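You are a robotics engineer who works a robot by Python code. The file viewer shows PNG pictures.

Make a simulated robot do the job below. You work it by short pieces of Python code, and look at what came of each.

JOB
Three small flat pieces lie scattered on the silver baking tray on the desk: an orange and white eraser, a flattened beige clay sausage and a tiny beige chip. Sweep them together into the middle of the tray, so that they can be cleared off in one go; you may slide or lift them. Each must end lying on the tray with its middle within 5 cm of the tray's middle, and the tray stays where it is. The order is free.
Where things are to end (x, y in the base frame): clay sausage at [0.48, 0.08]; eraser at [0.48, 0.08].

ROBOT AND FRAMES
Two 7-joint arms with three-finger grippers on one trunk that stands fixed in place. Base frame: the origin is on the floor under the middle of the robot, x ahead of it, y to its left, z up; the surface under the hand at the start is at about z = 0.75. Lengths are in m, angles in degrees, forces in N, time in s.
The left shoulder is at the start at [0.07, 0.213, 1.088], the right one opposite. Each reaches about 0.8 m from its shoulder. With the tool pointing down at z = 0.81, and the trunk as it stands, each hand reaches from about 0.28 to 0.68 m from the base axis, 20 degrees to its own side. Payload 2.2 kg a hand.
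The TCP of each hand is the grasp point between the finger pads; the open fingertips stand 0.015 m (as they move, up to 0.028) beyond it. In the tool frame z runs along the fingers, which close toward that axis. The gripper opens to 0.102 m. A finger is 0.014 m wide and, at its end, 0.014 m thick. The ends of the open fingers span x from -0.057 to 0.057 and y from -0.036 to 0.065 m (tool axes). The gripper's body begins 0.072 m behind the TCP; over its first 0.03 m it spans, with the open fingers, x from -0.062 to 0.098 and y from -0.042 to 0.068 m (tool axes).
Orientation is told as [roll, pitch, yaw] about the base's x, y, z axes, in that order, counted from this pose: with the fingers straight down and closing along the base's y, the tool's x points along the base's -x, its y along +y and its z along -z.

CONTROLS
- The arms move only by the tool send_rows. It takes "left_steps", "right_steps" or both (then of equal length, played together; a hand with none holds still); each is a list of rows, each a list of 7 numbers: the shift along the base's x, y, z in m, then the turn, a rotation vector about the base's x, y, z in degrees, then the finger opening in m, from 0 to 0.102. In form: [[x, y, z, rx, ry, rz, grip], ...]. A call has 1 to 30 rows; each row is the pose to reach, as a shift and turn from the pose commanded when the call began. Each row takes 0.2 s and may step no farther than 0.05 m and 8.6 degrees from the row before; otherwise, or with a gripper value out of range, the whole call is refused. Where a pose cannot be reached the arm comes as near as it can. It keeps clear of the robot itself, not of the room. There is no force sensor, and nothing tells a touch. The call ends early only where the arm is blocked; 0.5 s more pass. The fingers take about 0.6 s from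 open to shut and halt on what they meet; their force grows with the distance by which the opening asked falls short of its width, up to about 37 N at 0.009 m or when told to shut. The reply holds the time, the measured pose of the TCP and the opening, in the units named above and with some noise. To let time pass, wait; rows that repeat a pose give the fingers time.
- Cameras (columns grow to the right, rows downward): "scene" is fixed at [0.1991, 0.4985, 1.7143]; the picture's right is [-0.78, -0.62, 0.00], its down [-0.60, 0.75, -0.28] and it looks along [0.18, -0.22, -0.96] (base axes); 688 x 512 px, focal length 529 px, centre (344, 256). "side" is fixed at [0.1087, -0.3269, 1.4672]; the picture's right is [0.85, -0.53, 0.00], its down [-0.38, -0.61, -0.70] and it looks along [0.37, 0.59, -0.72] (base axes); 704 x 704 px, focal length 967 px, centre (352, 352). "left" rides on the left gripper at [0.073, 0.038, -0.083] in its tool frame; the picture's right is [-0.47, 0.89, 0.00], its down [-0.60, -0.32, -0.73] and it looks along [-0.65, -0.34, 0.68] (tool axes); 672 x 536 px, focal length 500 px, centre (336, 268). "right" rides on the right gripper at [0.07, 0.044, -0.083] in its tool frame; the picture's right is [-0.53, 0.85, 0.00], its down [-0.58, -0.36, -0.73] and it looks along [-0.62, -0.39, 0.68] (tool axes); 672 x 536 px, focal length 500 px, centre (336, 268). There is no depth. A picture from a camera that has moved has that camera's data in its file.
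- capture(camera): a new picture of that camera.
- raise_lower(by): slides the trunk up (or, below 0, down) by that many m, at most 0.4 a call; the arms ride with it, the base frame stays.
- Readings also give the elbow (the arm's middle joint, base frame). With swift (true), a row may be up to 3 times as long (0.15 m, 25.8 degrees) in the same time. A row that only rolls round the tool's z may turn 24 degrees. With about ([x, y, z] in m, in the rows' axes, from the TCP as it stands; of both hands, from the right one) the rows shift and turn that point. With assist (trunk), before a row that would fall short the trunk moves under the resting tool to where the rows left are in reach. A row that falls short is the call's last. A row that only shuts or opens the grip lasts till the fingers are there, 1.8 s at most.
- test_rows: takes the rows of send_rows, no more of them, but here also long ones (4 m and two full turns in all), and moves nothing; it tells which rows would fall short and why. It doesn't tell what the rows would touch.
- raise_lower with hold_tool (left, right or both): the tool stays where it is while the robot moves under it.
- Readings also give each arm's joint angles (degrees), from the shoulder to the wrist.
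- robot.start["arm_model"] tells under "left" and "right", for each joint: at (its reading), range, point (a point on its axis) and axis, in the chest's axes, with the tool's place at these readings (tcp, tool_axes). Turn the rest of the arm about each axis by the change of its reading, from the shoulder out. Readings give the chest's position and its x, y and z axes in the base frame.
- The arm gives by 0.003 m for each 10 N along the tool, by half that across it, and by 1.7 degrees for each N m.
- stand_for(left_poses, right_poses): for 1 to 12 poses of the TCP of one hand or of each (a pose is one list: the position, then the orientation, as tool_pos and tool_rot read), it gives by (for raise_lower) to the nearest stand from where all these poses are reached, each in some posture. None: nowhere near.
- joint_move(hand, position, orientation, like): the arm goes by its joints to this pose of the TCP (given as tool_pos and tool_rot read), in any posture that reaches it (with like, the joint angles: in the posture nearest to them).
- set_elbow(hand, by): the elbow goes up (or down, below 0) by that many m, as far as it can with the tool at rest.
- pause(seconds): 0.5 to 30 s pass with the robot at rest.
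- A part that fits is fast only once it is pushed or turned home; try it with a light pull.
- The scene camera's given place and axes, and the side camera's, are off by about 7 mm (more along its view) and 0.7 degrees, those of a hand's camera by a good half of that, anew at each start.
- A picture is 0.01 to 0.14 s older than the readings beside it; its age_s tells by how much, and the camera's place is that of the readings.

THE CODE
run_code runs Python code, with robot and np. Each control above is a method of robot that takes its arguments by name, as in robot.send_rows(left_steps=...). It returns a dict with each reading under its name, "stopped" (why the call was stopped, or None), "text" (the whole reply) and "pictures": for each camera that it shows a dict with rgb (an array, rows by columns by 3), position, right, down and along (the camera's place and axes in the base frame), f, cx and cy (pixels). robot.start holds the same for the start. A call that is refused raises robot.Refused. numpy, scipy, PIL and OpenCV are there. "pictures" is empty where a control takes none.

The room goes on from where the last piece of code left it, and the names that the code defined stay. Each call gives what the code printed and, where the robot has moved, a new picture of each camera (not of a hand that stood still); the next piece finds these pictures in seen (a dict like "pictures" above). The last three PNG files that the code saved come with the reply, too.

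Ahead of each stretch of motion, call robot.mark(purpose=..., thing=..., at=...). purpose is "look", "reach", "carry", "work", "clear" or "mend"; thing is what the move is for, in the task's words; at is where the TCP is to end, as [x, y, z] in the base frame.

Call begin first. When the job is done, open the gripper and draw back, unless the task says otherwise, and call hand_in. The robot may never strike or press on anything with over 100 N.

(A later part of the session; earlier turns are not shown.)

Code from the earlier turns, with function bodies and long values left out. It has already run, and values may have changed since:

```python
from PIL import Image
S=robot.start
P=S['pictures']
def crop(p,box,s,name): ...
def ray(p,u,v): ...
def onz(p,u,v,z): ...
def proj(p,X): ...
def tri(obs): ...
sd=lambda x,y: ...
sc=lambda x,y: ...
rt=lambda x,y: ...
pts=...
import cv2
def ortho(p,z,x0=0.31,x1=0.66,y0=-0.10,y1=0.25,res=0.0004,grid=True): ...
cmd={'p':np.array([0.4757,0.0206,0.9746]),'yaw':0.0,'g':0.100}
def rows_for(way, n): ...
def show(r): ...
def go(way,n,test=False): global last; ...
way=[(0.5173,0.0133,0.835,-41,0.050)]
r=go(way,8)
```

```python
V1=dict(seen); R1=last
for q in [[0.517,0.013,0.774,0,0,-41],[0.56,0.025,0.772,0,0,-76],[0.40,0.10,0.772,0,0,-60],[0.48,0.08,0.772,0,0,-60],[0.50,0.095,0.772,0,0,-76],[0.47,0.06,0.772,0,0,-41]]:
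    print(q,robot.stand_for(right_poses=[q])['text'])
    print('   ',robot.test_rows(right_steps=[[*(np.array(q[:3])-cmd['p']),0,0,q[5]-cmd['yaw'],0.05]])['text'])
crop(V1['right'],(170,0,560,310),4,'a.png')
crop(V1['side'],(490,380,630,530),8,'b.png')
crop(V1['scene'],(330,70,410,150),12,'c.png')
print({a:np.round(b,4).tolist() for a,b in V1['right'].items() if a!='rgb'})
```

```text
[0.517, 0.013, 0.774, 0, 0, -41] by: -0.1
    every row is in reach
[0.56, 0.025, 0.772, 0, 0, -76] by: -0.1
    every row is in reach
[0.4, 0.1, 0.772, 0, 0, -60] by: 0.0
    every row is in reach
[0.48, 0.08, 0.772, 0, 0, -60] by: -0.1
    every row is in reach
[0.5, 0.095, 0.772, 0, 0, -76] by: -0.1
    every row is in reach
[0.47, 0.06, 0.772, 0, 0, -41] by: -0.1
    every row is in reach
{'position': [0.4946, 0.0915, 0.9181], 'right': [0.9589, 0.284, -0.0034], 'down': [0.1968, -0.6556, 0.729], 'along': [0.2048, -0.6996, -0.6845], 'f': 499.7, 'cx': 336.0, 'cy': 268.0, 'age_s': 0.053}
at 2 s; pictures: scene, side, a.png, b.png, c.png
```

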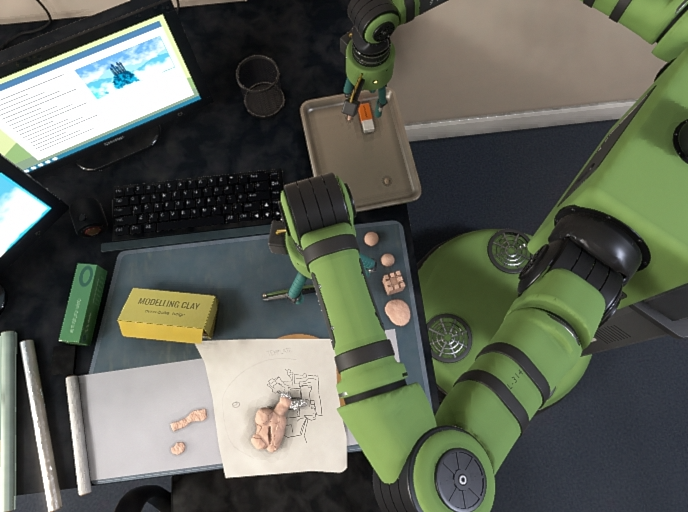

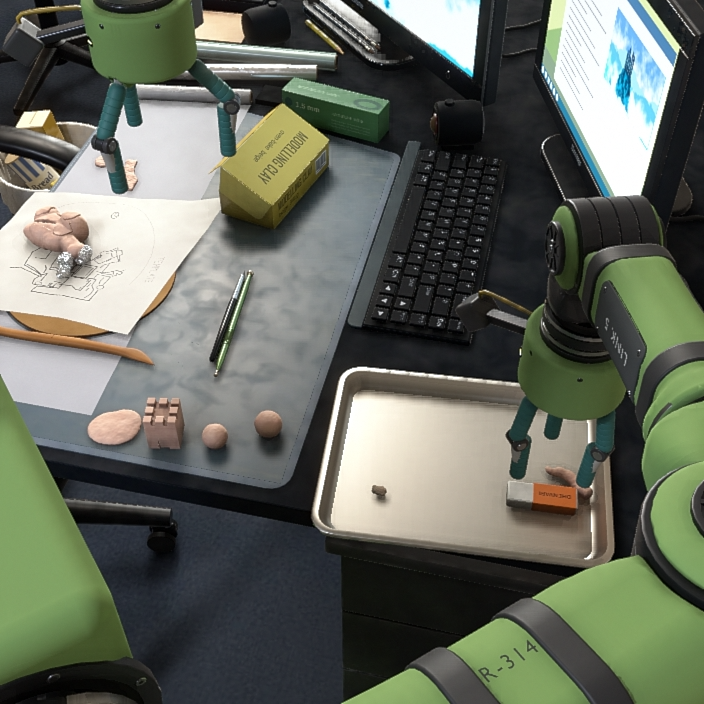

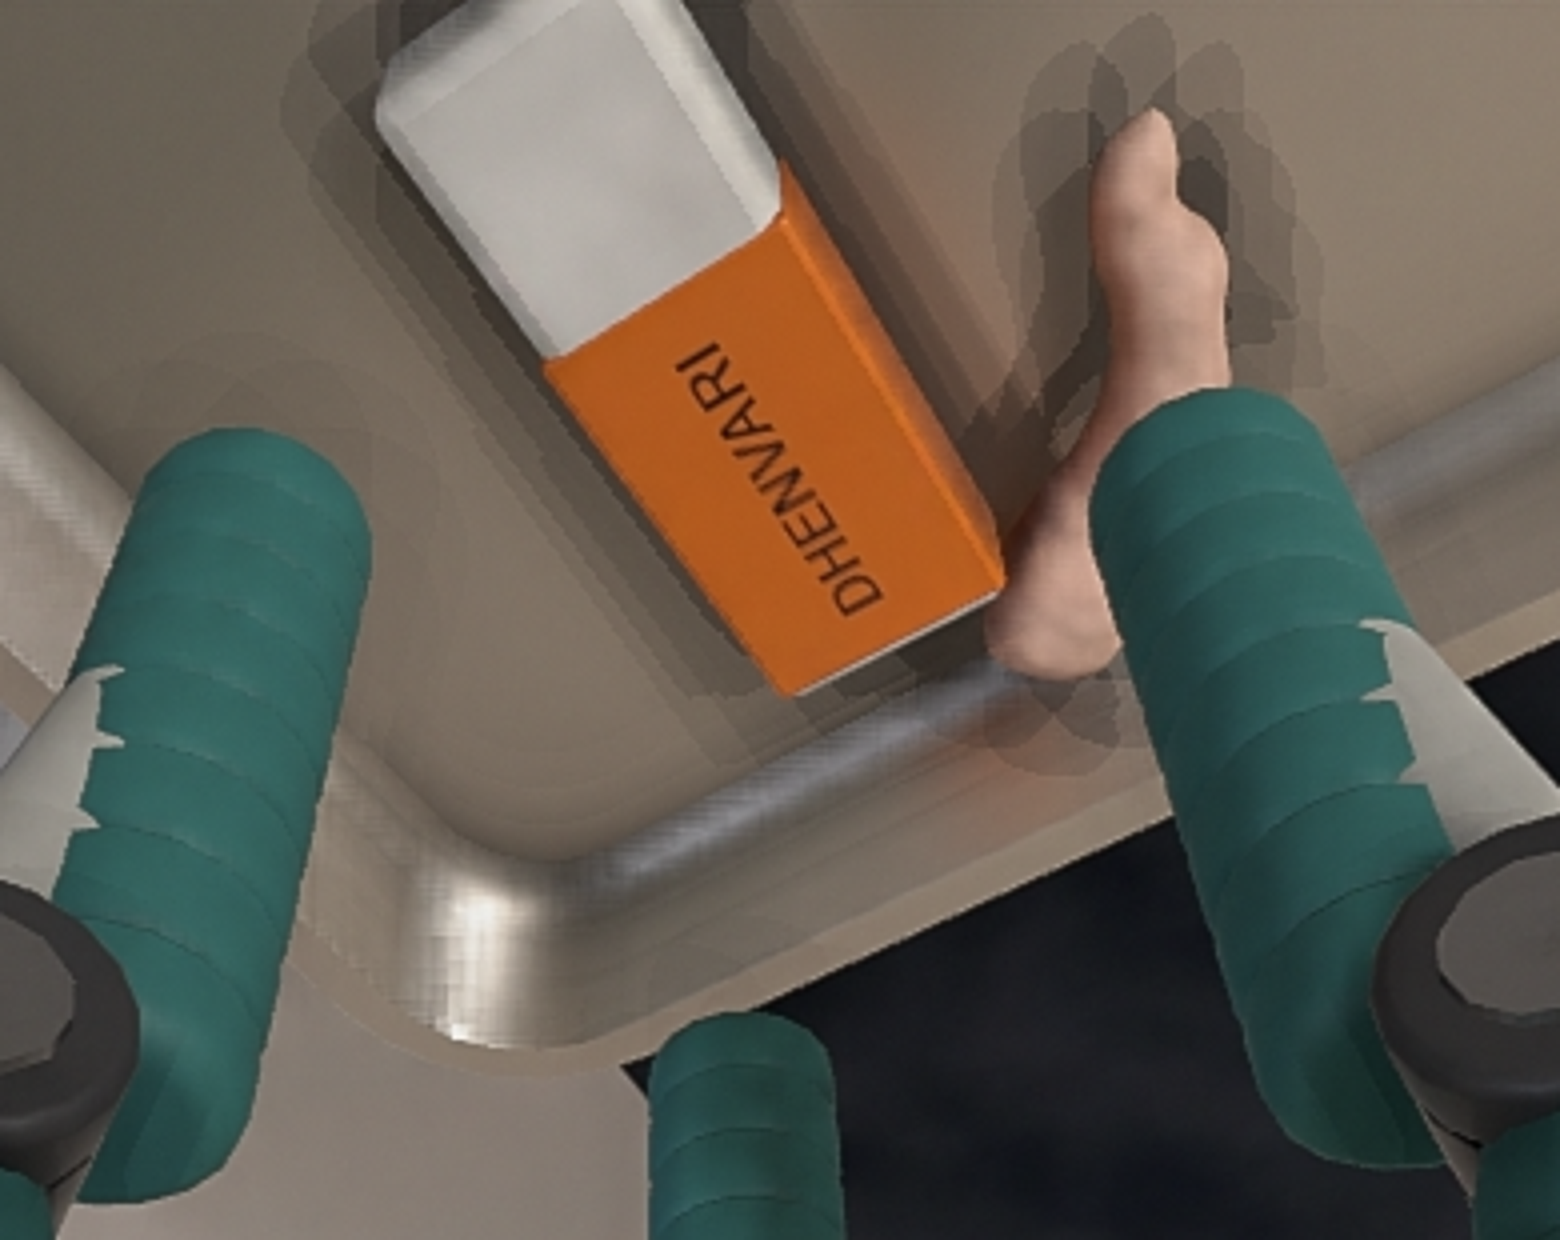

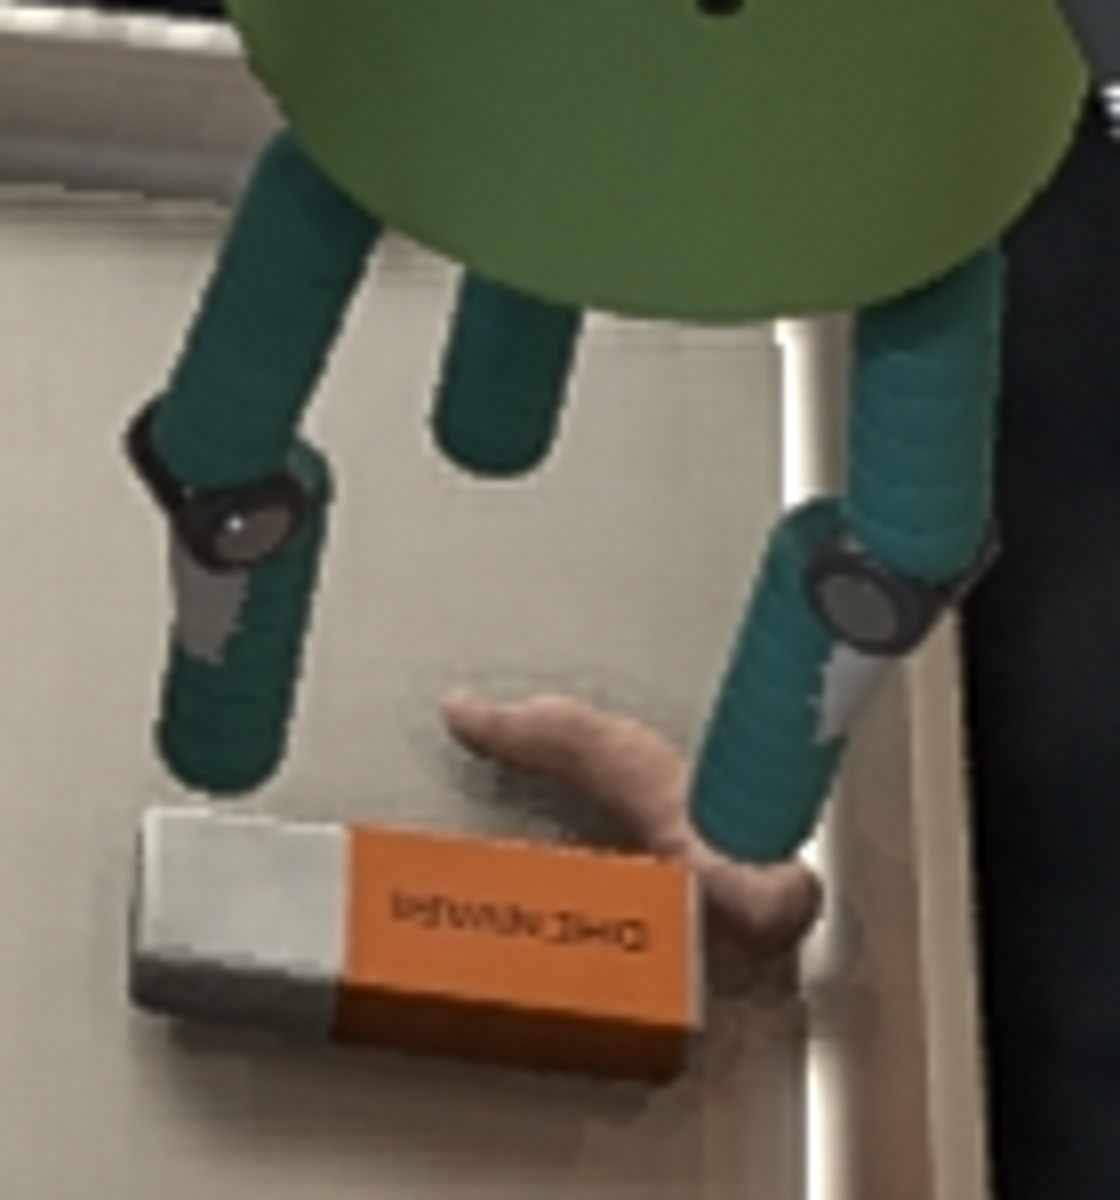

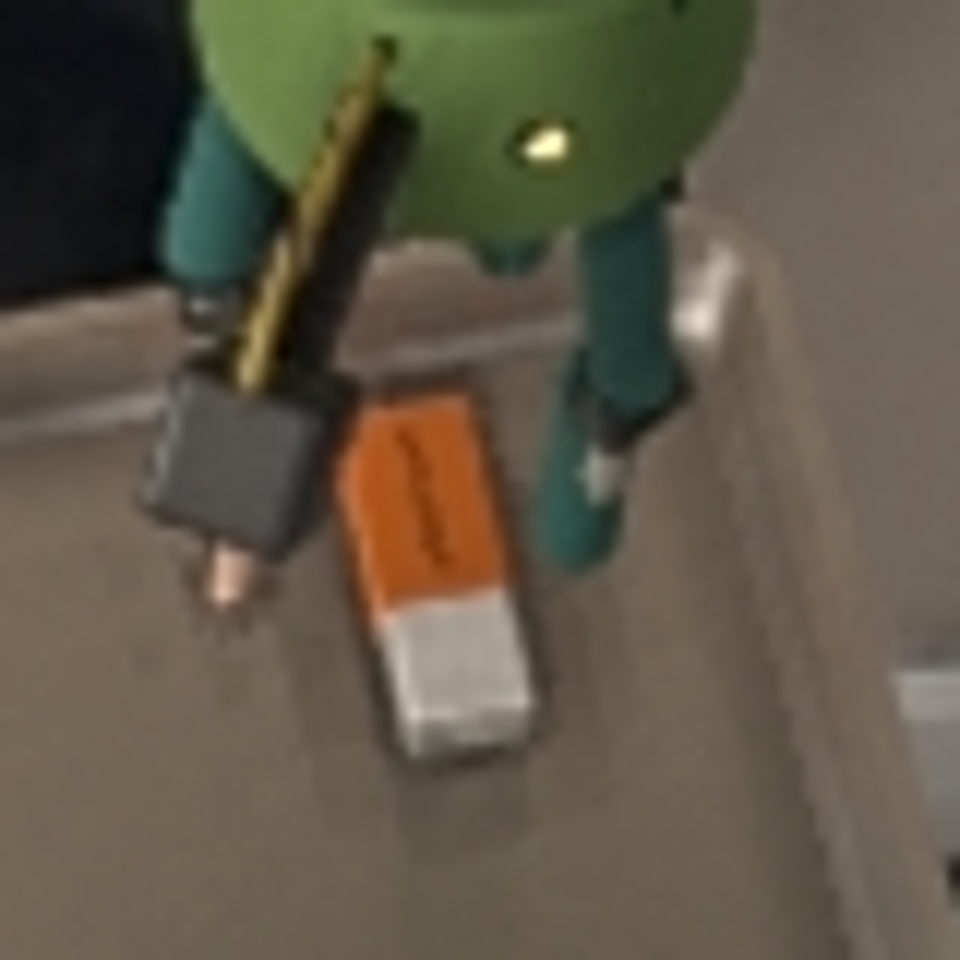

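```python
from scipy.optimize import least_squares
from scipy.spatial.transform import Rotation as Ro
R0=np.diag([-1.,1,-1])
def toolR(rot): return Ro.from_euler('xyz',rot,degrees=True).as_matrix()@R0
def corr(p,x):
    Rc=np.array([p['right'],p['down'],p['along']]).T
    Rn=Rc@Ro.from_rotvec(x[3:6]).as_matrix()
    q=dict(p); q['position']=np.array(p['position'])+Rc@x[:3]; q['right'],q['down'],q['along']=Rn.T; return q
r1=lambda x,y:('right',V1['right'],170+x/4-.5,y/4-.5)
s1=lambda x,y:('side',V1['side'],490+x/8-.5,380+y/8-.5)
c1=lambda x,y:('scene',V1['scene'],330+x/12-.5,70+y/12-.5)
r0=lambda x,y:('right',P['right'],230+x/3-.5,y/3-.5)
l0=lambda x,y:('left',P['left'],30+x/5-.5,130+y/5-.5)
s0=lambda x,y:('side',P['side'],300+x/4-.5,350+y/4-.5)
c0=lambda x,y:('scene',P['scene'],290+x/7-.5,75+y/7-.5)
OB={'e1':[s1(694,862),c0(476,206),r0(456,263),r1(1001,588),l0(512,977)],
'e2':[s1(690,1028),c0(551,196),c1(466,396),r0(349,249),r1(790,696),l0(402,965)],
'e3':[s1(352,824),c0(501,321),r0(497,70),r1(783,218),l0(503,871)],
'e4':[s1(346,982),c0(576,308),c1(506,590),r0(379,52),r1(546,368),l0(390,857)],
'e3b':[r1(782,158),l0(518,832)],
'e4b':[s1(332,1036)],
'stip':[s1(446,704),c0(411,317),r0(608,134),r1(1154,112),l0(648,886)],
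'chip':[s0(317,560),c0(677,741),l0(318,305)],
'deskcorner':[('right',P['right'],237,335),('right',V1['right'],481,455),('left',P['left'],87,426)],
'ball':[('side',P['side'],268,424),('scene',P['scene'],371,239),('left',P['left'],155,79)],
}
del OB['e4b']
FING=[(330,r1(255,543),R1),(90,r1(1213,510),R1),(210,r1(743,1098),R1),(330,s1(220,738),R1),(90,s1(493,418),R1),(210,s1(752,805),R1),(330,c1(577,537),R1)]
cams=['scene','side','left','right']
def solve(OB,FING,verbose=True):
    names=list(OB)
    X0=[tri([(o[1],o[2],o[3]) for o in OB[k]])[0] for k in names]
    def res(x,det=False):
        C={c:x[6*i:6*i+6] for i,c in enumerate(cams)}
        out=[];D={}
        for c in cams:
            s=(0.004,0.007) if c in('scene','side') else (0.0023,0.004)
            out+=list(C[c][:3]/s[0])+list(C[c][3:]/s[1])
        for j,k in enumerate(names):
            X=x[26+3*j:29+3*j];D[k]=[]
            for c,p,u,v in OB[k]:
                e=proj(corr(p,C[c]),X)-[u,v]; D[k].append(e.round(1).tolist()); out+=list(e/(1.5 if c=='right' else 0.7))
        D['f']=[]
        for a,(c,p,u,v),Rr in FING:
            rr=x[24]+(Rr['right_gripper_width']-0.0481)/2
            X=np.array(Rr['right_tool_pos'])+toolR(Rr['right_tool_rot'])@np.array([rr*np.cos(np.radians(a)),rr*np.sin(np.radians(a)),x[25]])
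            e=proj(corr(p,C[c]),X)-[u,v];D['f'].append(e.round(1).tolist()); out+=list(e/(2 if c=='right' else 1))
        out.append((x[24]-0.0315)/0.001)
        return D if det else np.array(out)
    x0=np.r_[np.zeros(24),0.031,0.02,np.ravel(X0)]
    s=least_squares(res,x0,x_scale=0.001)
    cov=np.linalg.inv(s.jac.T@s.jac); sg=np.sqrt(np.diag(cov)); D=res(s.x,True)
    C={c:s.x[6*i:6*i+6] for i,c in enumerate(cams)}
    for c in cams: print(c,(C[c][:3]*1000).round(1),np.degrees(C[c][3:]).round(2))
    print('finger r,z',s.x[24:26].round(4),sg[24:26].round(4),D['f'])
    for j,k in enumerate(names): print(k,s.x[26+3*j:29+3*j].round(4),sg[26+3*j:29+3*j].round(4),D[k])
    return C
C=solve(OB,FING)
def topv(p,c,z,cx,cy,h=0.07): return ortho(corr(p,C[c]),z,cx-h,cx+h,cy-h,cy+h,0.0002)
Image.fromarray(np.hstack([topv(P['right'],'right',0.750,0.545,0.015),topv(V1['right'],'right',0.750,0.545,0.015)])).save('a.png')
```

```text
scene [ 2.  -0.7 -0.2] [0.09 0.37 0.19]
side [-0.4  0.1 -1.3] [-0.07 -0.17 -0.  ]
left [-0.7  1.1 -0.3] [-0.02 -0.12  0.07]
right [-4.4  0.2  2.3] [ 0.03 -0.07 -0.08]
finger r,z [0.0322 0.0215] [0.0003 0.002 ] [[-0.6, 0.6], [-0.3, 0.7], [-0.8, -2.0], [-0.2, -0.3], [0.4, -0.0], [0.6, 0.2], [0.3, -0.6]]
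e1 [0.5459 0.0031 0.7668] [0.0005 0.0005 0.0022] [[-0.3, 0.3], [0.2, 0.2], [-0.9, -0.4], [0.7, -0.2], [0.2, 0.6]]
e2 [ 0.5316 -0.0134  0.7667] [0.0005 0.0005 0.0022] [[0.3, -0.2], [0.0, -0.0], [-0.1, -0.0], [-0.6, -0.9], [-1.1, 0.3], [0.7, 0.1]]
e3 [0.5174 0.0278 0.7663] [0.0005 0.0005 0.0022] [[-0.4, -0.0], [0.3, 0.0], [-0.1, 0.2], [0.8, 0.3], [-0.2, -0.2]]
e4 [0.5031 0.0113 0.7667] [0.0005 0.0005 0.0022] [[-0.2, -0.0], [0.1, 0.0], [0.3, -0.2], [0.6, 0.4], [0.7, 0.1], [-0.4, -0.3]]
e3b [0.5173 0.0285 0.7567] [0.0006 0.0009 0.0026] [[0.2, -0.1], [-0.1, -0.0]]
stip [0.5434 0.0399 0.7569] [0.0005 0.0005 0.0023] [[0.2, -0.0], [-0.7, 0.1], [0.0, -0.3], [-0.7, 0.0], [0.0, 0.2]]
chip [0.3999 0.0994 0.758 ] [0.0007 0.0008 0.0023] [[0.3, -0.1], [-0.1, 0.4], [-0.2, -0.1]]
deskcorner [ 0.7158 -0.2596  0.75  ] [0.0038 0.0053 0.0038] [[0.1, 0.1], [0.8, 0.4], [-0.3, -0.3]]
ball [0.3492 0.2149 0.764 ] [0.0009 0.001  0.0027] [[-0.3, 0.1], [-0.1, -0.3], [0.1, 0.1]]
at 2 s; pictures: a.png
```

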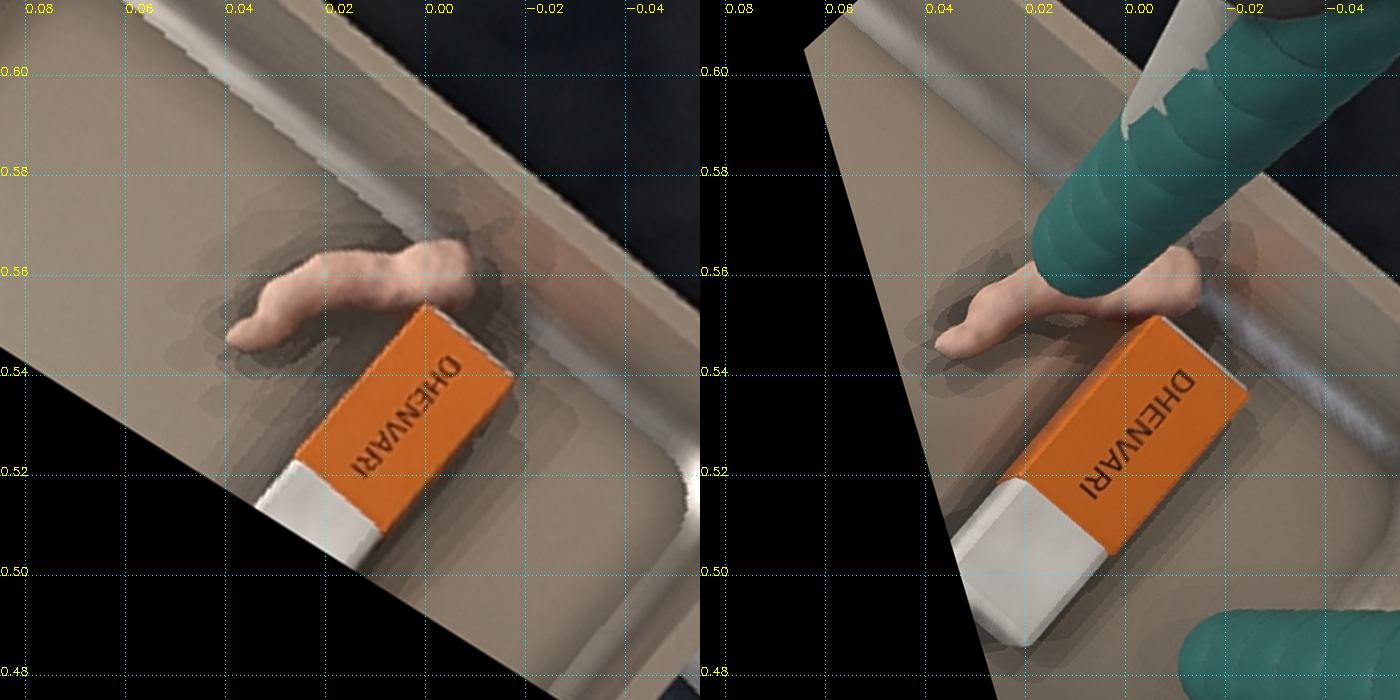

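```python
robot.mark(purpose='reach',thing='eraser',at=[0.5094,0.0098,0.7855])
r=go([(0.5100,0.0098,0.810,-41,0.050),(0.5096,0.0096,0.7855,-41,0.050)],6)
Image.fromarray(np.hstack([ortho(corr(V1['side'],C['side']),0.773),ortho(corr(V1['scene'],C['scene']),0.773)])).save('a.png')
```

```text
t 3.7 stopped None [0.5109, 0.0103, 0.7851] [0.0, 0.3, -41.1] w 0.0481 [84.9, 7.9, -99.9, 72.5, -91.5, 78.4, -73.7] chest [0.0006, 0.0007, 1.0875]
at 4 s; pictures: scene, right, side, a.png
```

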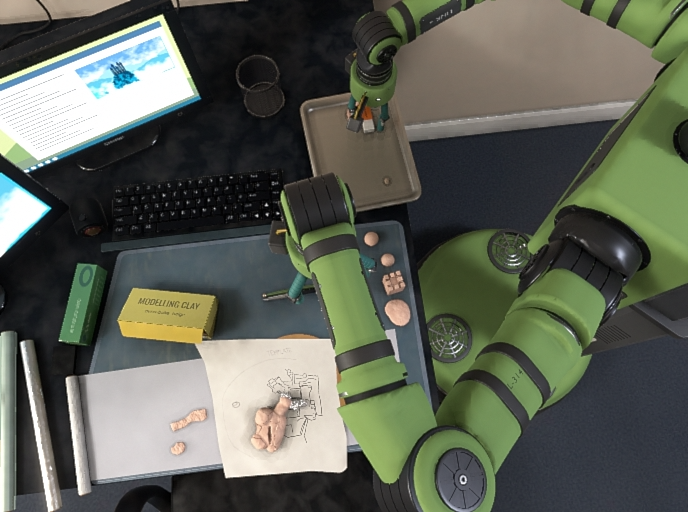

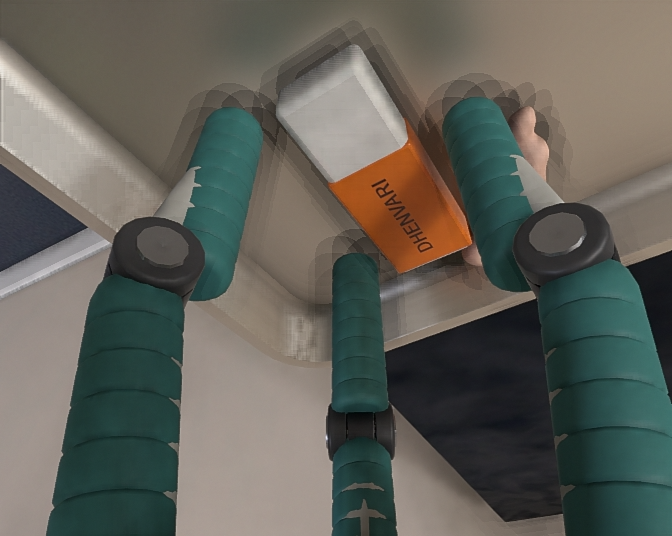

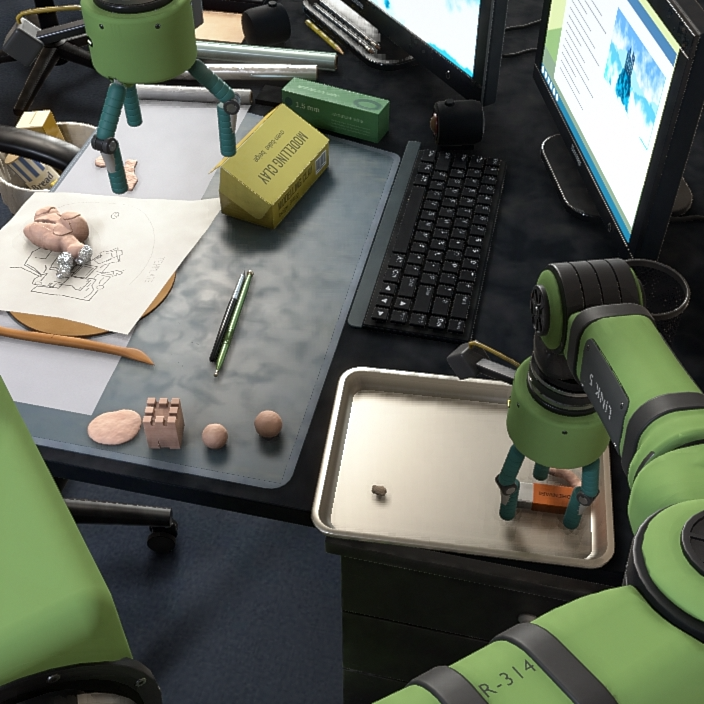

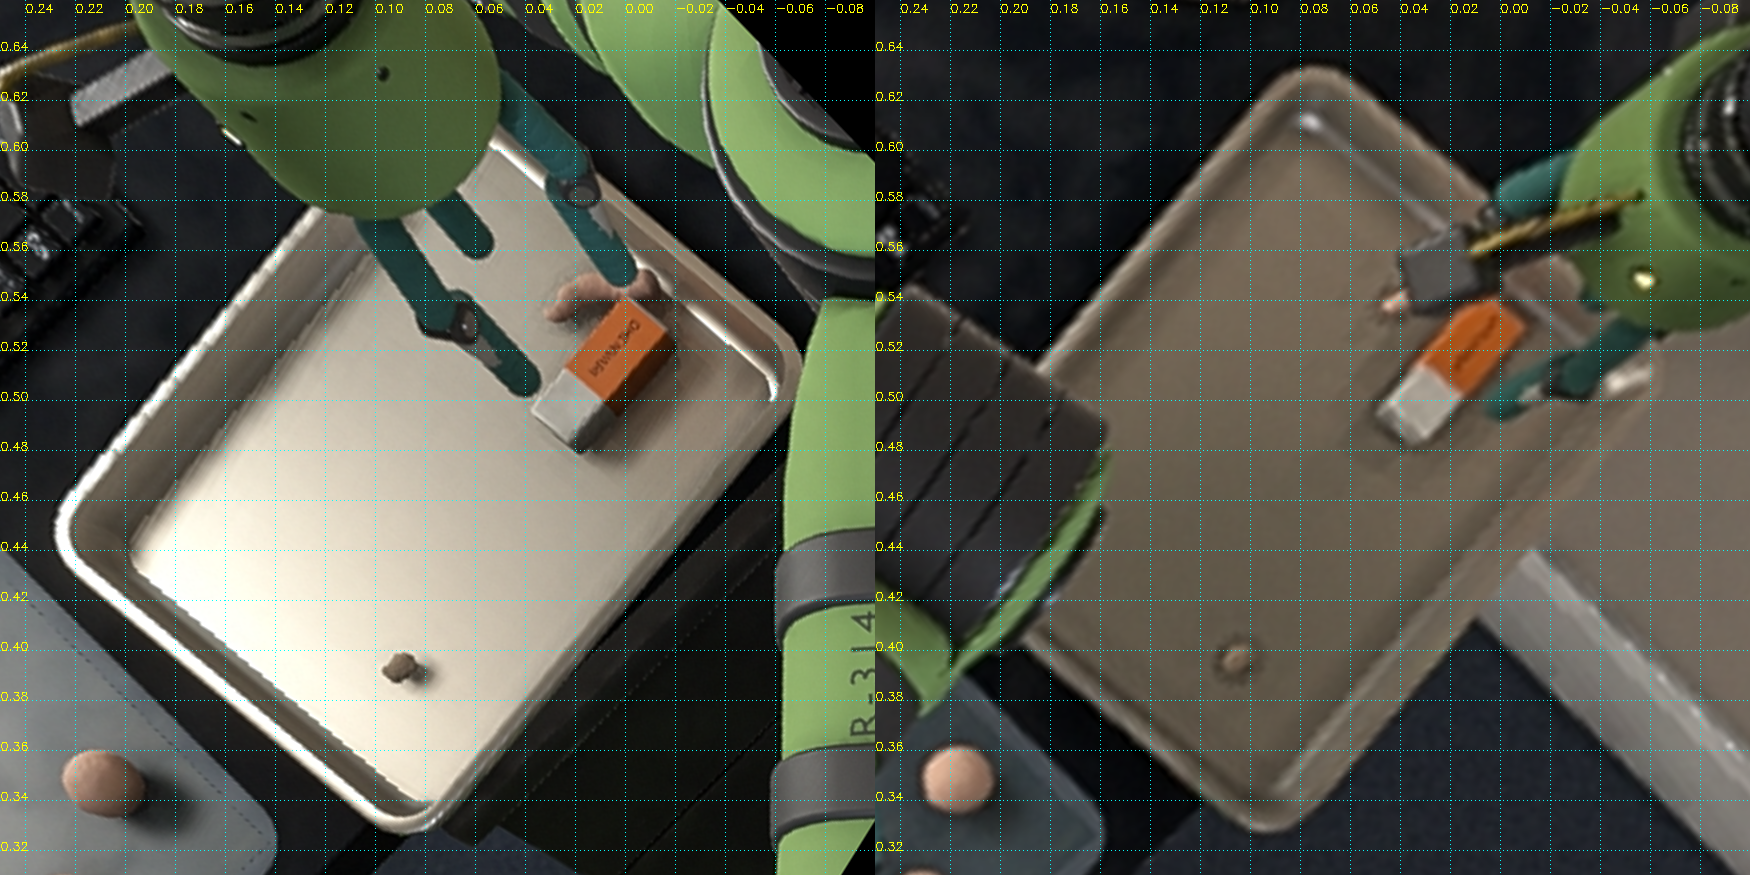

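```python
V2=dict(seen); R2=last
crop(V2['right'],(170,0,560,310),4,'a.png')
crop(V2['side'],(480,430,620,560),8,'b.png')
```

```text
at 4 s; pictures: a.png, b.png
```

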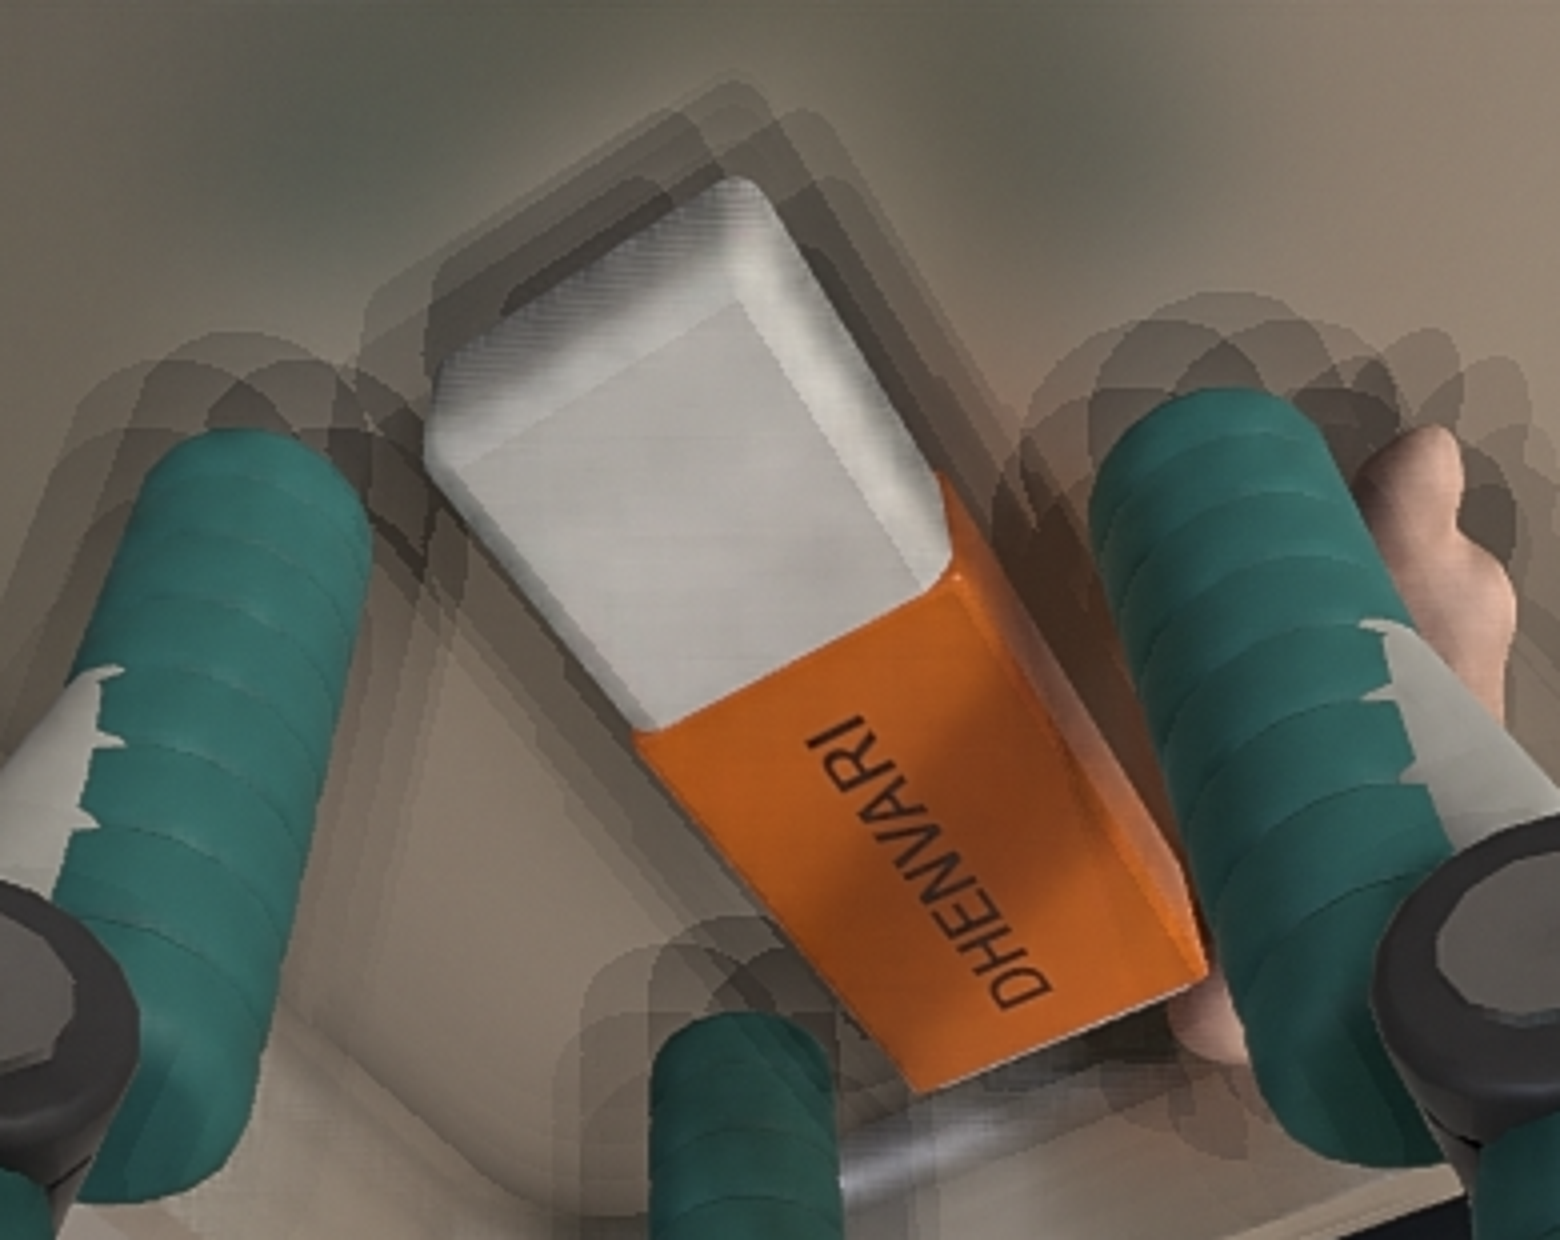

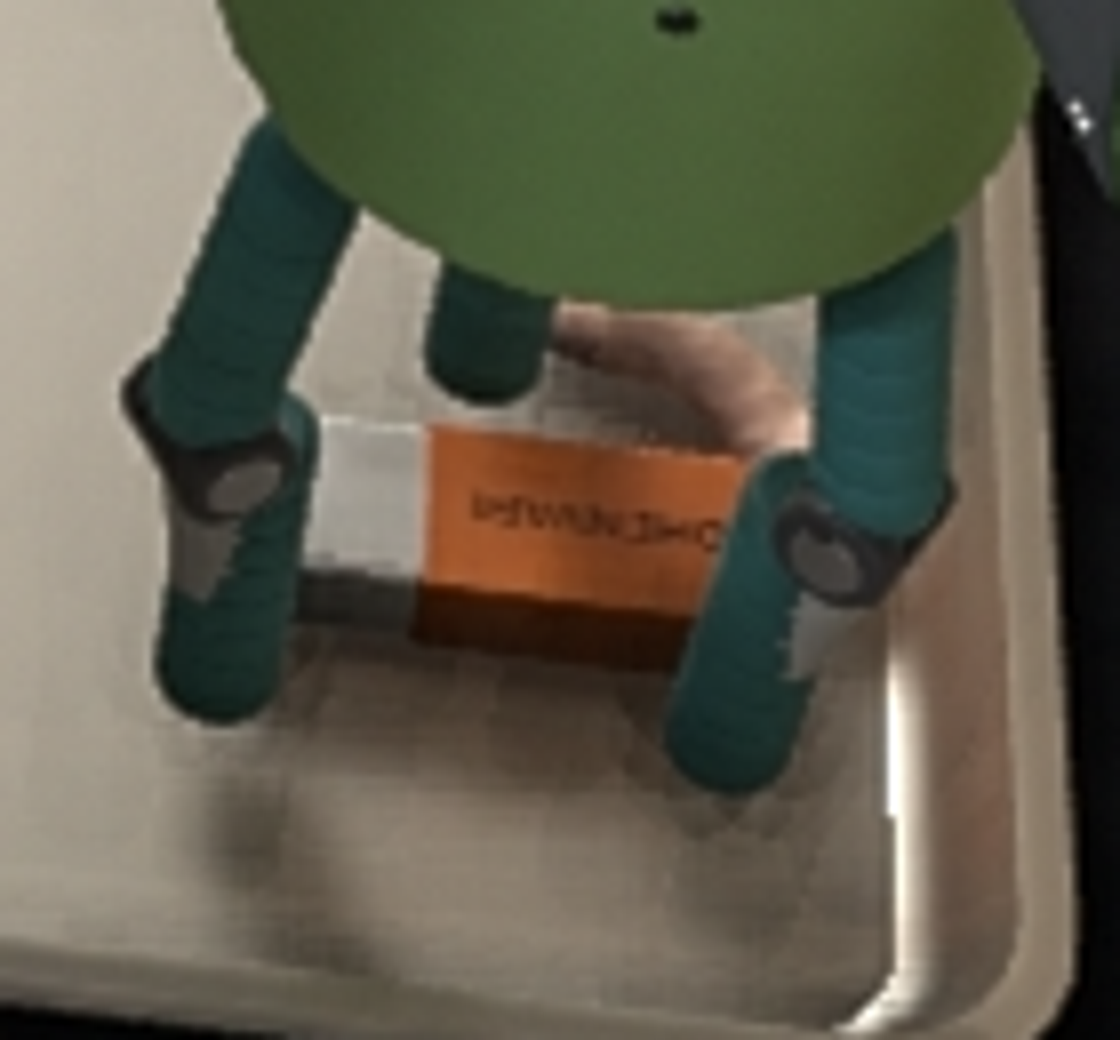

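```python
r2=lambda x,y:('right',V2['right'],170+x/4-.5,y/4-.5)
s2=lambda x,y:('side',V2['side'],480+x/8-.5,430+y/8-.5)
OB['e1'].append(r2(1205,978));OB['e2'].append(r2(921,1094));OB['e3'].append(r2(957,574));OB['e4'].append(r2(636,738));OB['e3b'].append(r2(943,472))
OB['stip'].append(r2(1442,428))
OB['deskcorner'].append(('right',V2['right'],507,521))
OB['sbump']=[r1(1226,262),r2(1514,600),r0(598,195)]
FING+= [(330,s2(216,664),R2),(90,s2(484,347),R2),(210,s2(727,735),R2)]
C=solve(OB,FING)
for X in [[0.5031,0.0113,z] for z in (0.7667,0.757,0.755,0.753)]:
    print(X,(proj(corr(V2['side'],C['side']),X)+.5-[480,430])*8)
```

```text
scene [ 2.1 -1.3  0.3] [0.13 0.35 0.19]
side [-0.5  0.8  0.1] [ 0.05 -0.12 -0.07]
left [-1.2  2.7  0. ] [-0.05 -0.08  0.09]
right [-5.1  0.7  3. ] [-0.03  0.13  0.19]
finger r,z [0.0319 0.02  ] [0.0003 0.002 ] [[-0.4, 1.6], [1.0, 0.7], [-0.1, -1.3], [-0.3, 0.1], [0.1, 0.7], [0.0, 0.6], [0.5, -0.5], [0.2, 0.0], [0.1, 0.3], [0.4, -0.1]]
e1 [0.5462 0.0034 0.7688] [0.0005 0.0005 0.002 ] [[-0.4, 0.3], [0.3, 0.3], [-1.4, -0.6], [2.6, -0.3], [0.1, 0.6], [-1.0, 0.3]]
e2 [ 0.5321 -0.013   0.7686] [0.0004 0.0005 0.002 ] [[0.2, -0.3], [-0.0, 0.0], [-0.1, 0.0], [-1.0, -1.0], [0.6, 0.5], [0.8, 0.0], [-1.2, 0.2]]
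e3 [0.518  0.028  0.7685] [0.0004 0.0004 0.002 ] [[-0.3, -0.2], [0.3, -0.0], [-0.7, 0.1], [2.6, 0.2], [-0.3, -0.1], [-1.3, -0.2]]
e4 [0.5038 0.0116 0.7685] [0.0004 0.0004 0.002 ] [[-0.2, -0.1], [0.1, 0.1], [0.2, -0.1], [0.1, 0.1], [2.2, -0.3], [-0.2, -0.4], [-1.2, 0.6]]
e3b [0.5179 0.0286 0.7587] [0.0006 0.0008 0.0024] [[1.8, -0.5], [-0.2, 0.1], [-1.3, 0.2]]
stip [0.5439 0.04   0.7595] [0.0005 0.0004 0.0021] [[0.4, -0.4], [-0.7, -0.1], [-0.4, -0.0], [2.2, 0.1], [-0.2, 0.7], [-2.7, -1.1]]
chip [0.4008 0.0992 0.7598] [0.0007 0.0008 0.0021] [[0.3, -0.1], [-0.1, 0.4], [-0.2, -0.1]]
deskcorner [ 0.7153 -0.2579  0.7518] [0.0028 0.0039 0.0028] [[-0.1, 0.4], [1.8, 0.0], [-0.2, -0.7], [-0.8, 0.9]]
ball [0.3502 0.2145 0.7657] [0.0009 0.001  0.0025] [[-0.3, 0.1], [-0.0, -0.4], [0.1, 0.0]]
sbump [0.5517 0.0334 0.7651] [0.001  0.0008 0.0026] [[0.7, -1.6], [-0.6, 0.9], [-0.5, 0.8]]
[0.5031, 0.0113, 0.7667] [418.76837395 595.28954721]
[0.5031, 0.0113, 0.757] [407.1215865  646.70545331]
[0.5031, 0.0113, 0.755] [404.74370893 657.20283127]
[0.5031, 0.0113, 0.753] [402.37378096 667.66511494]
at 4 s; pictures: none, as the robot has not moved
```

```python
def grip(g,n=1):
    global last
    r=robot.send_rows(right_steps=[[0,0,0,0,0,0,g]]*n); cmd['g']=g; last=r; show(r); return r
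r=grip(0.026)
if r['right_gripper_width']>0.0275:
    robot.mark(purpose='carry',thing='eraser',at=[0.467,0.0615,0.7855])
    r=go([(0.5035,0.0150,0.792,-41,0.026),(0.474,0.054,0.793,-41,0.026),(0.4665,0.0612,0.7857,-41,0.026)],8)
```

```text
t 4.8 stopped None [0.5107, 0.0106, 0.7852] [0.1, 0.2, -41.1] w 0.0304 [84.9, 7.8, -99.9, 72.5, -91.6, 78.3, -73.6] chest [0.0006, 0.0008, 1.0875]
t 6.8 stopped None [0.4684, 0.061, 0.787] [0.0, 0.3, -41.1] w 0.0304 [84.9, 2.1, -100.0, 76.7, -92.5, 78.8, -63.7] chest [0.0006, 0.0007, 1.0875]
at 7 s; pictures: scene, right, side
```

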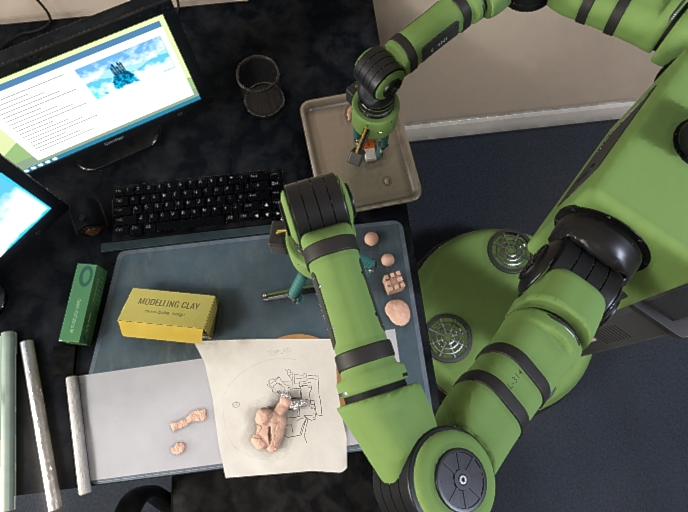

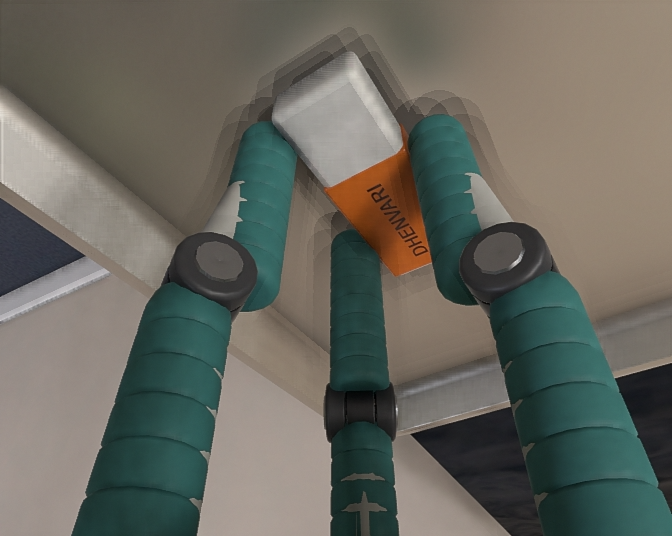

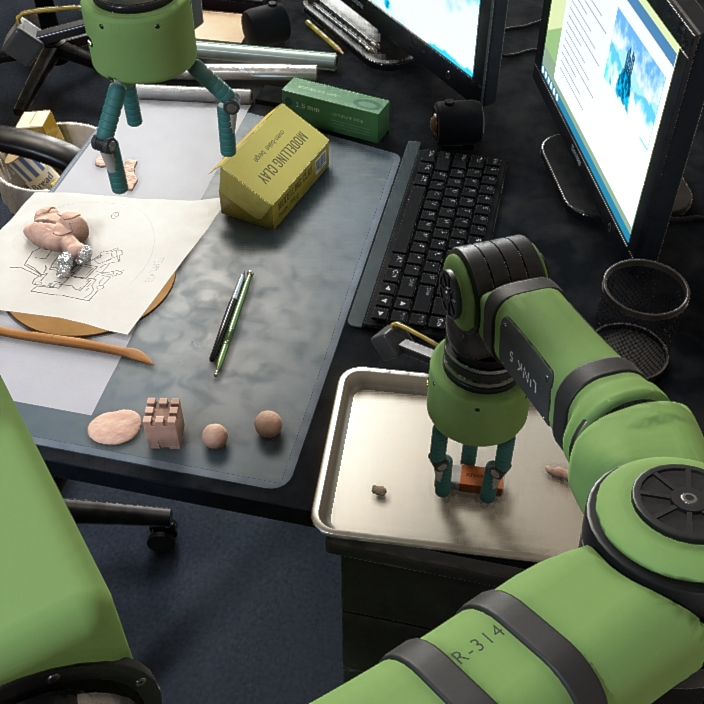

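```python
def draw_f(im,cx,cy,h,tcp,yaw,w,col):
    rr=0.0319+(w-0.0481)/2
    for a in (90,210,330):
        X=np.array([*tcp,0])+toolR([0,0,yaw])@np.array([rr*np.cos(np.radians(a)),rr*np.sin(np.radians(a)),0])
        cv2.circle(im,(int((cy+h-X[1])/0.0002),int((cx+h-X[0])/0.0002)),35,col,1)
ims=[]
for p,c in ((P['right'],'right'),(V1['right'],'right'),(P['side'],'side')):
    im=topv(p,c,0.762,0.55,0.015,0.05)
    draw_f(im,0.55,0.015,0.05,(0.5500,0.0190),-75,0.030,(255,0,0))
    draw_f(im,0.55,0.015,0.05,(0.5500,0.0190),-75,0.014,(0,255,0))
    ims.append(im)
Image.fromarray(np.hstack(ims)).save('a.png')
Image.fromarray(np.hstack([topv(p,c,0.757,0.55,0.015,0.05) for p,c in ((P['right'],'right'),(V1['right'],'right'),(P['side'],'side'))])).save('b.png')
```

```text
at 7 s; pictures: a.png, b.png
```

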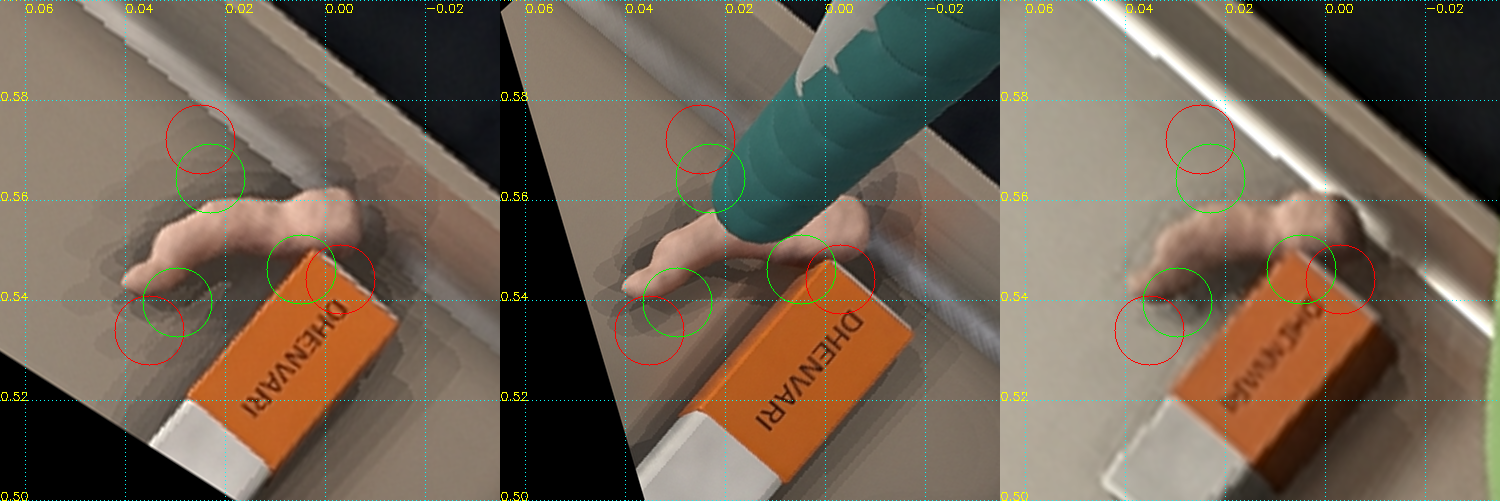

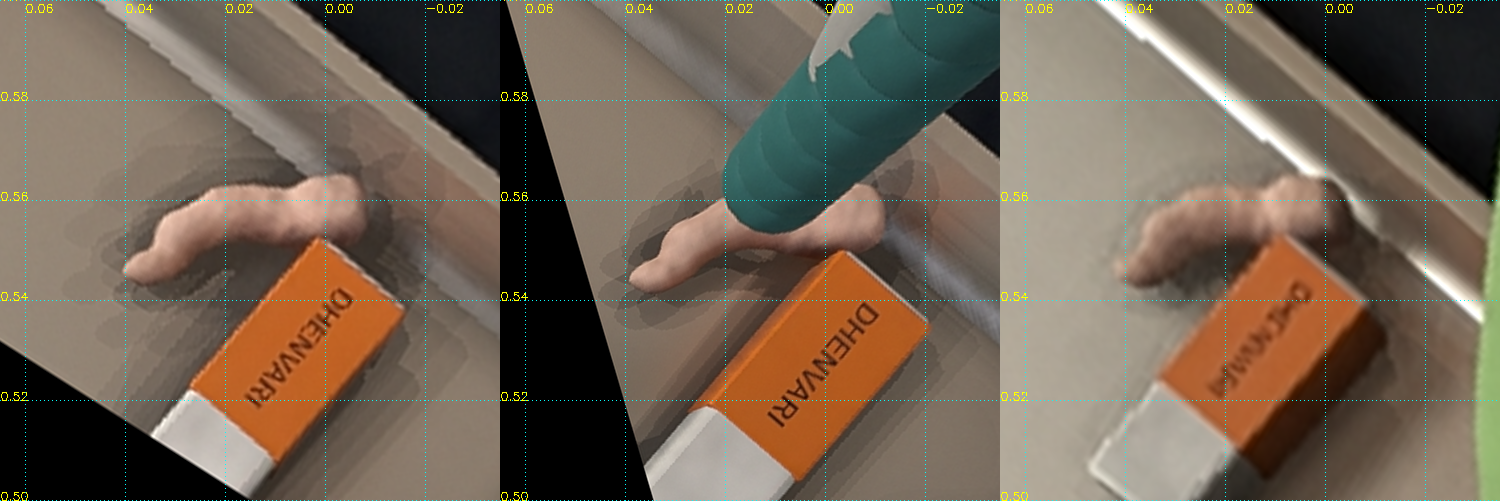

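```python
r=go([(0.4665,0.0612,0.7842,-41,0.026)],1)
robot.mark(purpose='clear',thing='eraser',at=[0.467,0.061,0.81])
r=grip(0.043)
robot.mark(purpose='reach',thing='clay sausage',at=[0.5465,0.020,0.783])
r=go([(0.4670,0.0610,0.806,-41,0.043),(0.500,0.044,0.822,-57,0.040),(0.5455,0.0198,0.810,-77,0.038)],10)
```

```text
t 7.4 stopped None [0.4685, 0.0596, 0.786] [0.0, 0.3, -41.1] w 0.0304 [84.7, 2.1, -100.1, 76.5, -92.7, 78.7, -63.7] chest [0.0005, 0.0007, 1.0875]
t 7.9 stopped None [0.4684, 0.0597, 0.7859] [0.0, 0.2, -41.1] w 0.0413 [84.7, 2.1, -100.1, 76.6, -92.7, 78.7, -63.7] chest [0.0005, 0.0007, 1.0875]
t 10.4 stopped None [0.5441, 0.0199, 0.8101] [-0.3, 0.1, -76.8] w 0.0362 [86.3, 2.1, -97.5, 59.0, -89.1, 81.7, -46.2] chest [0.0005, 0.0008, 1.0875]
at 10 s; pictures: scene, right, side
```

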